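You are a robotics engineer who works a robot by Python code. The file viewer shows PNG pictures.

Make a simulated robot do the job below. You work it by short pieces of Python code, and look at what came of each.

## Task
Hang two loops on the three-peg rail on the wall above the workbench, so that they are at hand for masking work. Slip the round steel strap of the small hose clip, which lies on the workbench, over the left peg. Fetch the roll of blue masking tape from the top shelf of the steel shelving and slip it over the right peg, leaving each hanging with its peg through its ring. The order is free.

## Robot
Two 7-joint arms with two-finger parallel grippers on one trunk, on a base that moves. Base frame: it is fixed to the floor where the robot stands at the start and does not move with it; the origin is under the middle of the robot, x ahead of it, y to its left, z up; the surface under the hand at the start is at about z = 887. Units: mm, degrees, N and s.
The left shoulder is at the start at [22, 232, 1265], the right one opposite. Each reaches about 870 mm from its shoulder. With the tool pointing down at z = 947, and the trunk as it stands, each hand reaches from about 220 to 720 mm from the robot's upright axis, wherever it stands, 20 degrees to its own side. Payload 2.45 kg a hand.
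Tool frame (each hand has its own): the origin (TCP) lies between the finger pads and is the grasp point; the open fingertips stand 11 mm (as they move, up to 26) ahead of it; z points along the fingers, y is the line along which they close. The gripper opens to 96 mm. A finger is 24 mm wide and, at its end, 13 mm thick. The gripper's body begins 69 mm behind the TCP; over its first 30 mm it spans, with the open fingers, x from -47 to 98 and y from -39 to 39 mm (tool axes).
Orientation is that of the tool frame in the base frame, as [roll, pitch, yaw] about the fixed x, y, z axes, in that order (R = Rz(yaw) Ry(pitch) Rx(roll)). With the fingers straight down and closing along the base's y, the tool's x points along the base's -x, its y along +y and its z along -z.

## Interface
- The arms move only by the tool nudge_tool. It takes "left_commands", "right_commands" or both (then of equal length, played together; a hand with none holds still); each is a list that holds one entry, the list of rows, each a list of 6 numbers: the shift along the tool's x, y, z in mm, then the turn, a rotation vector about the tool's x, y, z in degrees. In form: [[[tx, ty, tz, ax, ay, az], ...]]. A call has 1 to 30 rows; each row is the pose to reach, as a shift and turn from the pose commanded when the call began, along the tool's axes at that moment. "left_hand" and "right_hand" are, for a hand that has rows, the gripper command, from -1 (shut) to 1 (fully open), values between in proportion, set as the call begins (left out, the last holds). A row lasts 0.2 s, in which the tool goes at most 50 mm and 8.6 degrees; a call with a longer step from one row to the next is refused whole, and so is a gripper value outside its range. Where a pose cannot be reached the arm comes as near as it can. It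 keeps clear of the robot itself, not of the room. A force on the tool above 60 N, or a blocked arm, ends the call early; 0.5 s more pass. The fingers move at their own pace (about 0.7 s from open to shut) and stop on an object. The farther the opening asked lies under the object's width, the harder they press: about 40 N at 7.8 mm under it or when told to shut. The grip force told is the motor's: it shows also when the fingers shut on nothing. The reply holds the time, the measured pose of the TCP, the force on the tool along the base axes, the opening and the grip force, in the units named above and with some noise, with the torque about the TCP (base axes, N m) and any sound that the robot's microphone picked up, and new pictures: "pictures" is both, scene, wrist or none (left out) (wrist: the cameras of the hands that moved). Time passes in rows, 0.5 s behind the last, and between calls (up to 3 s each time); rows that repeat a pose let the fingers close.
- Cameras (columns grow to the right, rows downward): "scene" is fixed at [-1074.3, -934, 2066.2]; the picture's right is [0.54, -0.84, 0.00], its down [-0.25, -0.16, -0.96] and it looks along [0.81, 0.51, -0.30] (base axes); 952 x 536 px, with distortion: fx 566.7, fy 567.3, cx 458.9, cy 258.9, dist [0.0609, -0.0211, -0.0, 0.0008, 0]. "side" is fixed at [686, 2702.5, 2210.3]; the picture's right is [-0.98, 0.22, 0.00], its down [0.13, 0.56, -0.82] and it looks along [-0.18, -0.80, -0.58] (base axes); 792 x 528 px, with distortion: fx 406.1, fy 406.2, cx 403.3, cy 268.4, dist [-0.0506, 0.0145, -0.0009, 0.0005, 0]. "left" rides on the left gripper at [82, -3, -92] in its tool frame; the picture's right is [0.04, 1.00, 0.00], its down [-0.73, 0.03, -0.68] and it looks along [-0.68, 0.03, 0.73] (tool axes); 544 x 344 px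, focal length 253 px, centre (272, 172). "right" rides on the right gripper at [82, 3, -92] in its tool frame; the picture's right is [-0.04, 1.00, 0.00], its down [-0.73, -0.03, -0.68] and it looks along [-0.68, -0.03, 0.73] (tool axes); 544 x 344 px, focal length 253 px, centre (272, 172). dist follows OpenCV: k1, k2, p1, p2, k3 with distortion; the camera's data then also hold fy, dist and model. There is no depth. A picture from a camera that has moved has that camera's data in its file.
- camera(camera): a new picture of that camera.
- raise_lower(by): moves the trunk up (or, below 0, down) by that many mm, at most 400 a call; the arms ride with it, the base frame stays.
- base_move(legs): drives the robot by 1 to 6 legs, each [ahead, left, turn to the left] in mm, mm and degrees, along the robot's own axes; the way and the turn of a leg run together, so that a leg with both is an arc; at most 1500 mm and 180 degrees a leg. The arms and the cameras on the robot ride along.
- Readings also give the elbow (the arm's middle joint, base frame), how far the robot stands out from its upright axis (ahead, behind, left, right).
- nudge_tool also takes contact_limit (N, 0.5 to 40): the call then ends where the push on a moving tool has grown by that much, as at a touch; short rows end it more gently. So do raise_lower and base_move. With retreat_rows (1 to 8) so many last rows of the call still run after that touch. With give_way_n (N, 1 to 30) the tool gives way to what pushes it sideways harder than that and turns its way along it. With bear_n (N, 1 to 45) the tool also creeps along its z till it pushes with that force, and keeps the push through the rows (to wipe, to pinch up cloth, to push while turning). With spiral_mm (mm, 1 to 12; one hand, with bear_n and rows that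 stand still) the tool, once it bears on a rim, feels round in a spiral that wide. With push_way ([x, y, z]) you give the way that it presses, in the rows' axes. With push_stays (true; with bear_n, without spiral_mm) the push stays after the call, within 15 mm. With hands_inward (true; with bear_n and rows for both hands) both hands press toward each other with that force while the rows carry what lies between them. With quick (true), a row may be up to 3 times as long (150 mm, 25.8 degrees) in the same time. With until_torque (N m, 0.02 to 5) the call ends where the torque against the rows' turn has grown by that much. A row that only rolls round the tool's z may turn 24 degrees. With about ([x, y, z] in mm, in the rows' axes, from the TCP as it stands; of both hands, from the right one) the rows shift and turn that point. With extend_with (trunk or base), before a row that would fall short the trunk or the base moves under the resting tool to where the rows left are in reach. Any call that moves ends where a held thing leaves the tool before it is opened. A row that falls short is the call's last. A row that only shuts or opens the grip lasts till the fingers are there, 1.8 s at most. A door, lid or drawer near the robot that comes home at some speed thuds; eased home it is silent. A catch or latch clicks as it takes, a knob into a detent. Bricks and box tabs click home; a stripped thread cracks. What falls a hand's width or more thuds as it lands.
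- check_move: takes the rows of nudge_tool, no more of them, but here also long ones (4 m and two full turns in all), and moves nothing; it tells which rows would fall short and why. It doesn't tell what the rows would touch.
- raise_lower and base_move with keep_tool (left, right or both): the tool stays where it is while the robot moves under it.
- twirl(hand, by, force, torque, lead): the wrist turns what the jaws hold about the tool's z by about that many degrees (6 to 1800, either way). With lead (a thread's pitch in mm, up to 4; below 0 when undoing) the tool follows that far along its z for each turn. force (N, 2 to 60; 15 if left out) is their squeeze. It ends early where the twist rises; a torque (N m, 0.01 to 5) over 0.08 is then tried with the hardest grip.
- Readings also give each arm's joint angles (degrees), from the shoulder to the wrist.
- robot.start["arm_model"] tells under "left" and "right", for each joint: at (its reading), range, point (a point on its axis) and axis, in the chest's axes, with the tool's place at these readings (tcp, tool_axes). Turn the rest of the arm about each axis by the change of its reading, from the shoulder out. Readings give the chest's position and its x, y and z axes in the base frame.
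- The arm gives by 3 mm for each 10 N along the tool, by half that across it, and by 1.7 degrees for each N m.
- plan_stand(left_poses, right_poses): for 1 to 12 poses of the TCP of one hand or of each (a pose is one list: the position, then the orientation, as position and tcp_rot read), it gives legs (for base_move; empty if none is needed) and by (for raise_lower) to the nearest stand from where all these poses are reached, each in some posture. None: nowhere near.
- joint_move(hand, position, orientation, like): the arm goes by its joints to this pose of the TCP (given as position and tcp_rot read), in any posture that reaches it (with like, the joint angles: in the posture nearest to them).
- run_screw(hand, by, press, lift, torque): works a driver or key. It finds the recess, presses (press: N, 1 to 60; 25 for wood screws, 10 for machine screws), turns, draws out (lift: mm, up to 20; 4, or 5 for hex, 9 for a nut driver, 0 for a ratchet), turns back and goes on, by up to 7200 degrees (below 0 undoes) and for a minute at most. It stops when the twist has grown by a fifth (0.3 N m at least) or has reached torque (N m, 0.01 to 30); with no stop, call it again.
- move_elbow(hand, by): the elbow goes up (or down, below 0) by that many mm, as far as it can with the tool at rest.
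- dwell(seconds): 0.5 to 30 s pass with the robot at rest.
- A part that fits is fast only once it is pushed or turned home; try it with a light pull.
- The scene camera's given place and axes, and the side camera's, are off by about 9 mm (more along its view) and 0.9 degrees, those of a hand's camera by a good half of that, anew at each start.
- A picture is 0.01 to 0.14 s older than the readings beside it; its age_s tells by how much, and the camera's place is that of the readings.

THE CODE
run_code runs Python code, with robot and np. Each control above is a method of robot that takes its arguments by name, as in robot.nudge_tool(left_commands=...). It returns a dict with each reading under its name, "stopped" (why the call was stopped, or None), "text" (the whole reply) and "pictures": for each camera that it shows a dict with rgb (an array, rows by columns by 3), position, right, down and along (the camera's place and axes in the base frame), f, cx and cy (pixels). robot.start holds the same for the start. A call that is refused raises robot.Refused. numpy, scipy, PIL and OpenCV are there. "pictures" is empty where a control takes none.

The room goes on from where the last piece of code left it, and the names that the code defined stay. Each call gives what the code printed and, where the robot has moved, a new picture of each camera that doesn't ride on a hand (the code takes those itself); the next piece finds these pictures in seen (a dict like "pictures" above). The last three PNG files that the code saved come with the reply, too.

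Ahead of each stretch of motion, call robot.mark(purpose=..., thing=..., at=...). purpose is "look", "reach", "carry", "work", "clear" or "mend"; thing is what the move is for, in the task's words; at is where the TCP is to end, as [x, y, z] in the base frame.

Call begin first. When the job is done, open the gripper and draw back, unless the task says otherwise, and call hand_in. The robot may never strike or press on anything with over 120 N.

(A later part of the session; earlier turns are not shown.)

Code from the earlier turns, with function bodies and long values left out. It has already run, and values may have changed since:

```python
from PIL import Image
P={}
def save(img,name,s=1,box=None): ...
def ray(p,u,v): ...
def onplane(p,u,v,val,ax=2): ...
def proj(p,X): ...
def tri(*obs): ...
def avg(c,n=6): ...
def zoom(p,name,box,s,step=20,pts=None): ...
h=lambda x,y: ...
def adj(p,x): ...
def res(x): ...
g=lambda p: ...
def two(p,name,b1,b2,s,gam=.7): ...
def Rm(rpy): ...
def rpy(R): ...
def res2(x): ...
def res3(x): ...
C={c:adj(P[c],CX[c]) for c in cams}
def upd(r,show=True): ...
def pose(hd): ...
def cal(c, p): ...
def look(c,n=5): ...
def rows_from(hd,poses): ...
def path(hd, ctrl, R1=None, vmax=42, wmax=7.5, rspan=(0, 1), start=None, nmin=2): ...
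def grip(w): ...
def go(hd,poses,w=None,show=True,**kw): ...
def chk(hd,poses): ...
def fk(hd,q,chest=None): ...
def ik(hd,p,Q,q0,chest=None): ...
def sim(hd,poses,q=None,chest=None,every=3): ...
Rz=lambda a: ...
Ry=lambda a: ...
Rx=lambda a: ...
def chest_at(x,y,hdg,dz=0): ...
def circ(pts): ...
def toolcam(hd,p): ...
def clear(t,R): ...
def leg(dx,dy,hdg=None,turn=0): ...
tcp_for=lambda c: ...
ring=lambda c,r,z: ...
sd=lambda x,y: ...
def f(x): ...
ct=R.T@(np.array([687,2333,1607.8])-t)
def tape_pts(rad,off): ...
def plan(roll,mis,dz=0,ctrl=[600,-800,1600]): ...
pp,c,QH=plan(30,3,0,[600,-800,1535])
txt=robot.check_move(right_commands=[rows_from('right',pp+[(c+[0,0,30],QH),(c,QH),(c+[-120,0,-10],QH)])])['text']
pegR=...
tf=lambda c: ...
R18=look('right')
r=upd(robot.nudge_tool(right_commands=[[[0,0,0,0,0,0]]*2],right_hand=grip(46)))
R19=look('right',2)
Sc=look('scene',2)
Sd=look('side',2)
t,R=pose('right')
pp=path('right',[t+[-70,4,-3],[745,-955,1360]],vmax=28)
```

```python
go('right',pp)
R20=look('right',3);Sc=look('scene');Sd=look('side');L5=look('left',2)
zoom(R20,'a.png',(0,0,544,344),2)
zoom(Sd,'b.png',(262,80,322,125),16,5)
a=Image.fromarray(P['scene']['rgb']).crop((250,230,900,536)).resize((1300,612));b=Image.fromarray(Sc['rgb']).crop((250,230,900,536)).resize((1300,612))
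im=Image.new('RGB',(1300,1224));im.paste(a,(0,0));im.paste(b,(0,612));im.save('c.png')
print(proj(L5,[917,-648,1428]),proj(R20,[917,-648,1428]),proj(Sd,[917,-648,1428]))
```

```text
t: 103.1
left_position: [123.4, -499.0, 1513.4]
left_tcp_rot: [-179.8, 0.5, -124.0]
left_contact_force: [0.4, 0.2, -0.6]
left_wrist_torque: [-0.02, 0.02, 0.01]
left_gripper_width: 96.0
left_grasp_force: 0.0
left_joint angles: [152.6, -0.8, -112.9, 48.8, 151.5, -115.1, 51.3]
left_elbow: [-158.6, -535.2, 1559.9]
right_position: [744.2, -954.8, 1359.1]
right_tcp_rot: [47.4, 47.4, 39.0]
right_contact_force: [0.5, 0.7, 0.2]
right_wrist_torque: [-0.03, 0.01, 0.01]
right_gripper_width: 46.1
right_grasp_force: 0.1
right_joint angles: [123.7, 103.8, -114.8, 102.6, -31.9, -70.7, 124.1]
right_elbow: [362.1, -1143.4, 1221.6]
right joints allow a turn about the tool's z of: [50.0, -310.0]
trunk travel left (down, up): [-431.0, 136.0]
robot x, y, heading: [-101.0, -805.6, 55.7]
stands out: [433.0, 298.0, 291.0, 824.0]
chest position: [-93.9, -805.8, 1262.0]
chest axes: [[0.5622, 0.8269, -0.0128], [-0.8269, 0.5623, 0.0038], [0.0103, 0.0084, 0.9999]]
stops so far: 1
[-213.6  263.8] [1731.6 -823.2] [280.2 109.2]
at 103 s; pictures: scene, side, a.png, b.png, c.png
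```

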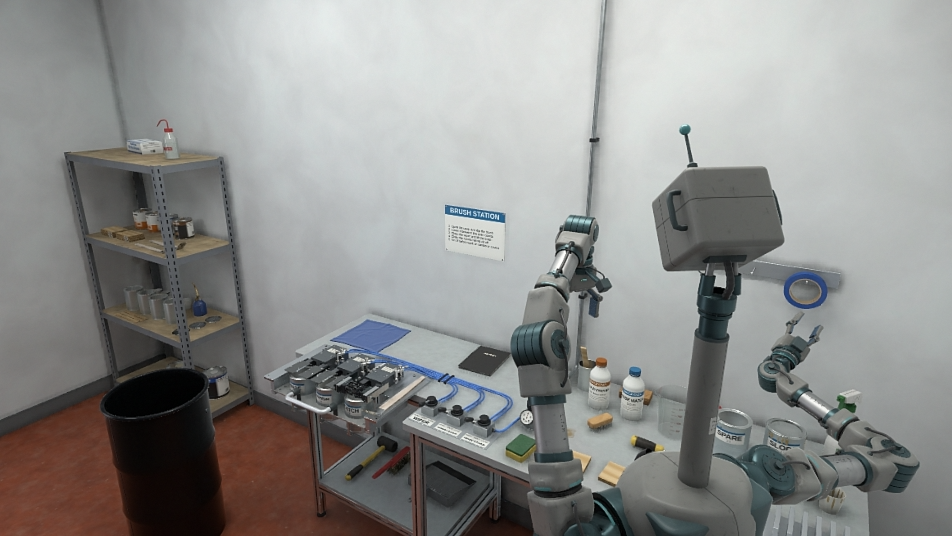

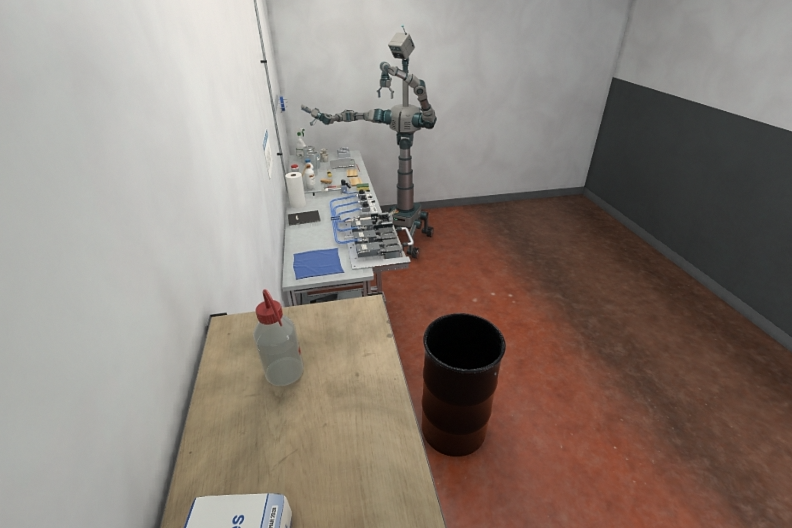

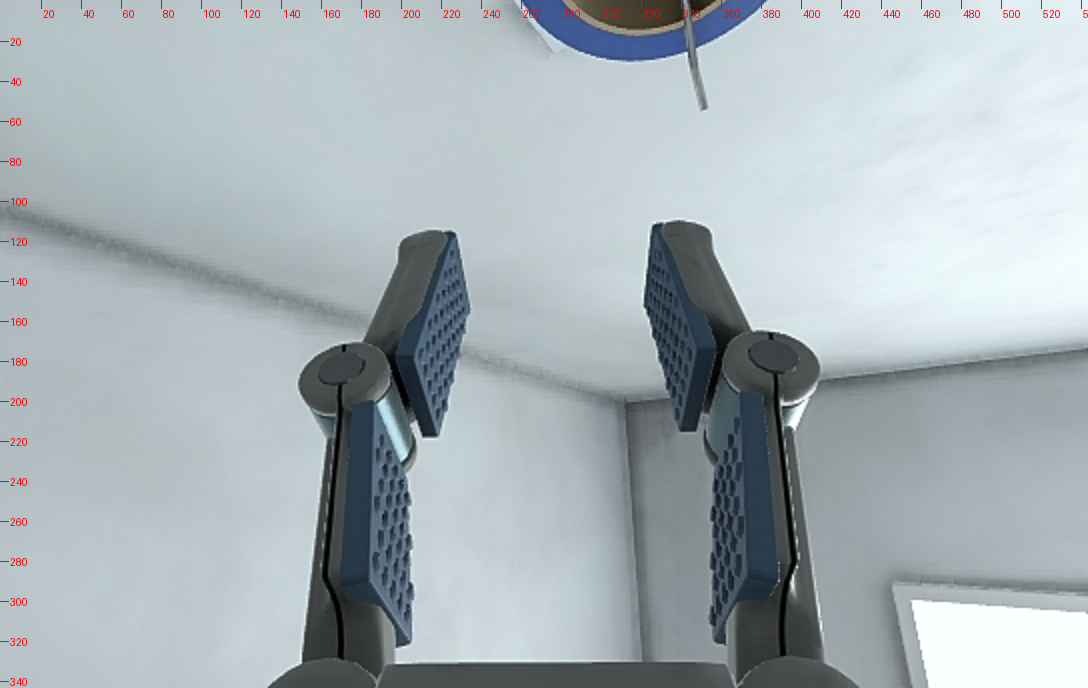

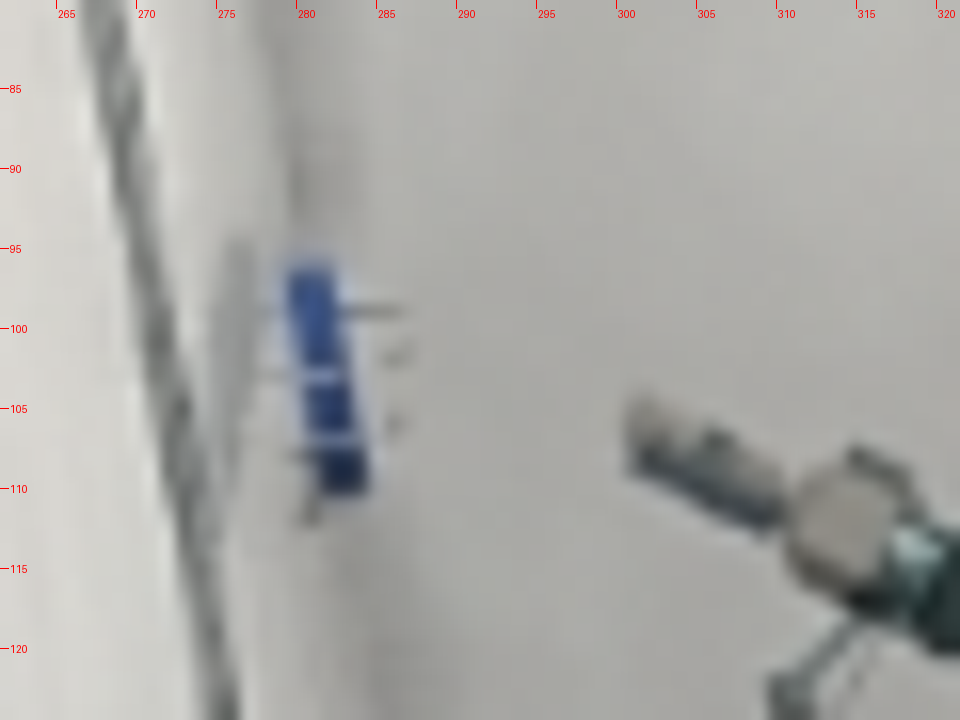

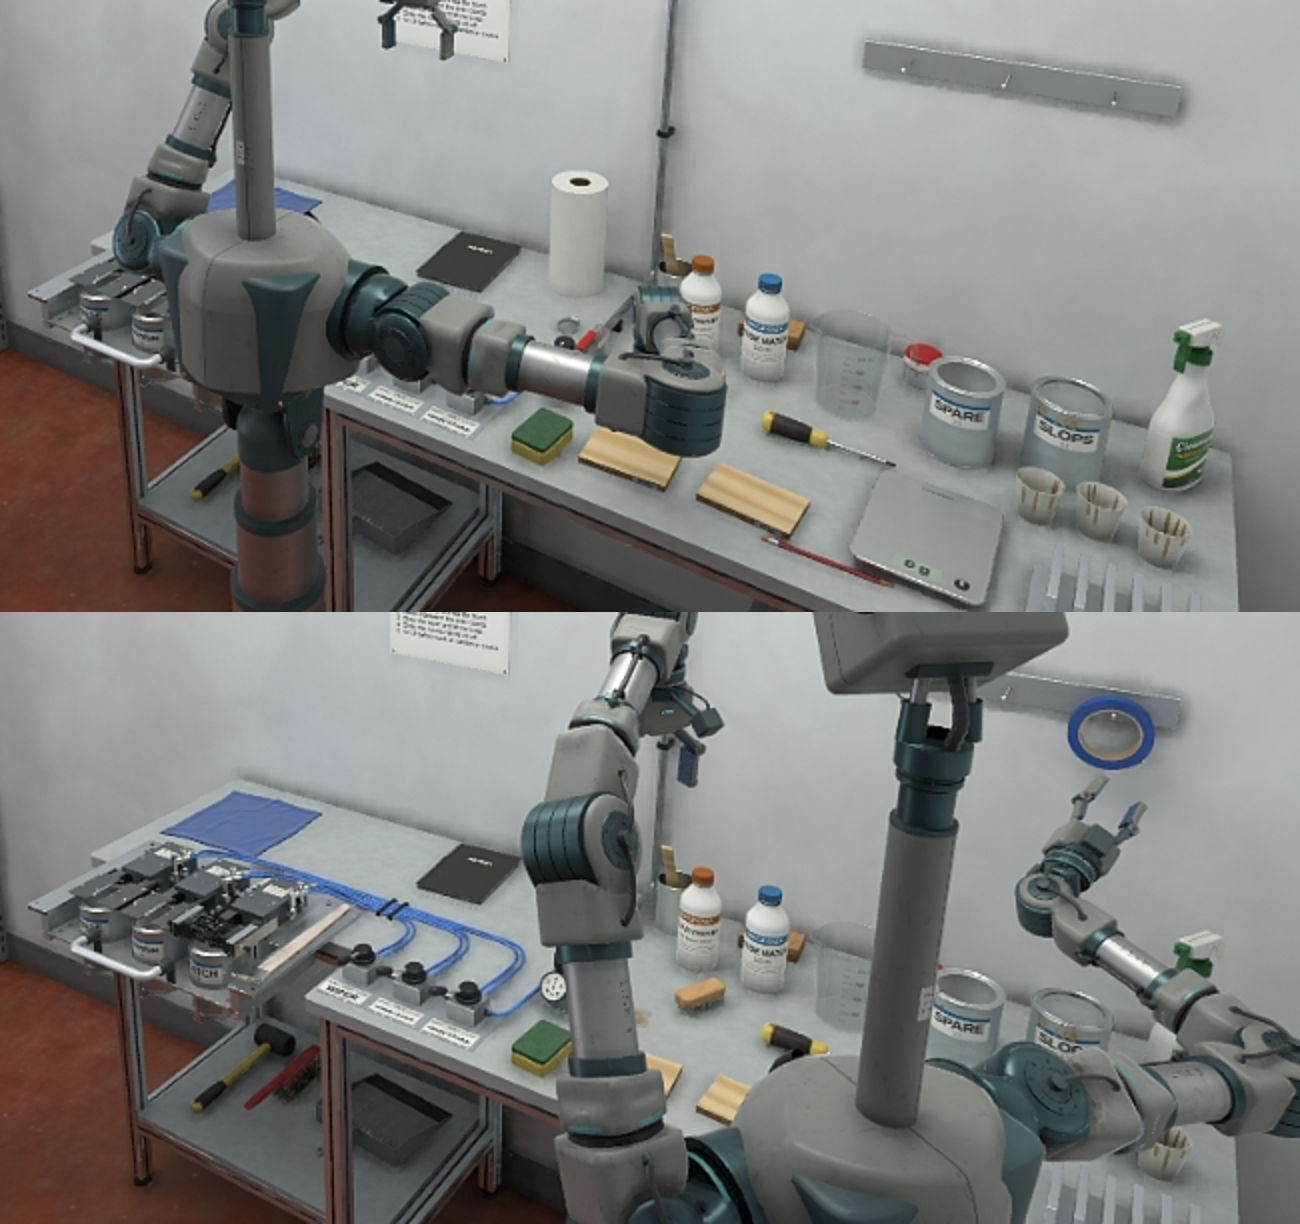

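```python
zoom(g(P['scene']),'a.png',(560,496,680,536),10,10)
for z in(0,300,500,700,800):print(z,onplane(C['scene'],618,533,z))
```

```text
0 [1156.6 -394.3    0. ]
300 [ 833.2 -472.9  300. ]
500 [ 617.6 -525.2  500. ]
700 [ 402.  -577.6  700. ]
800 [ 294.2 -603.8  800. ]
at 103 s; pictures: a.png
```

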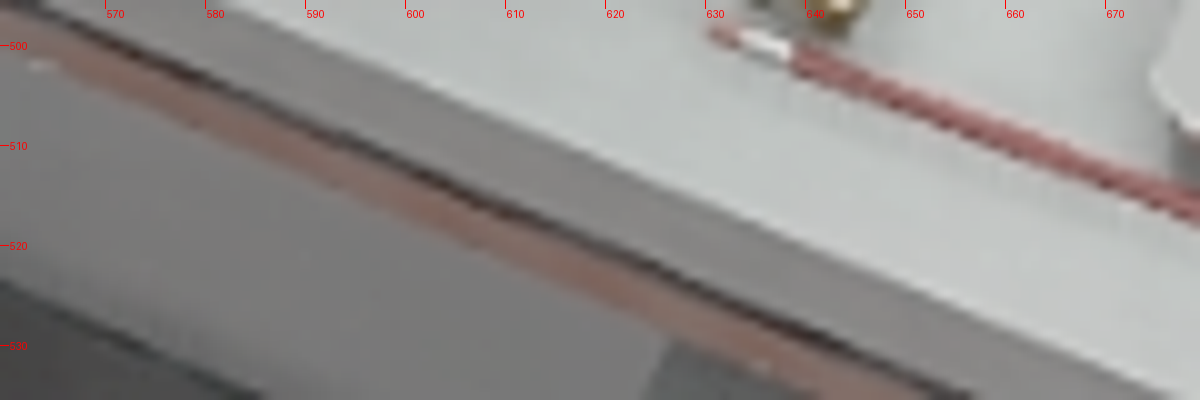

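Request:
hand_in()

```text
Handed in.
```

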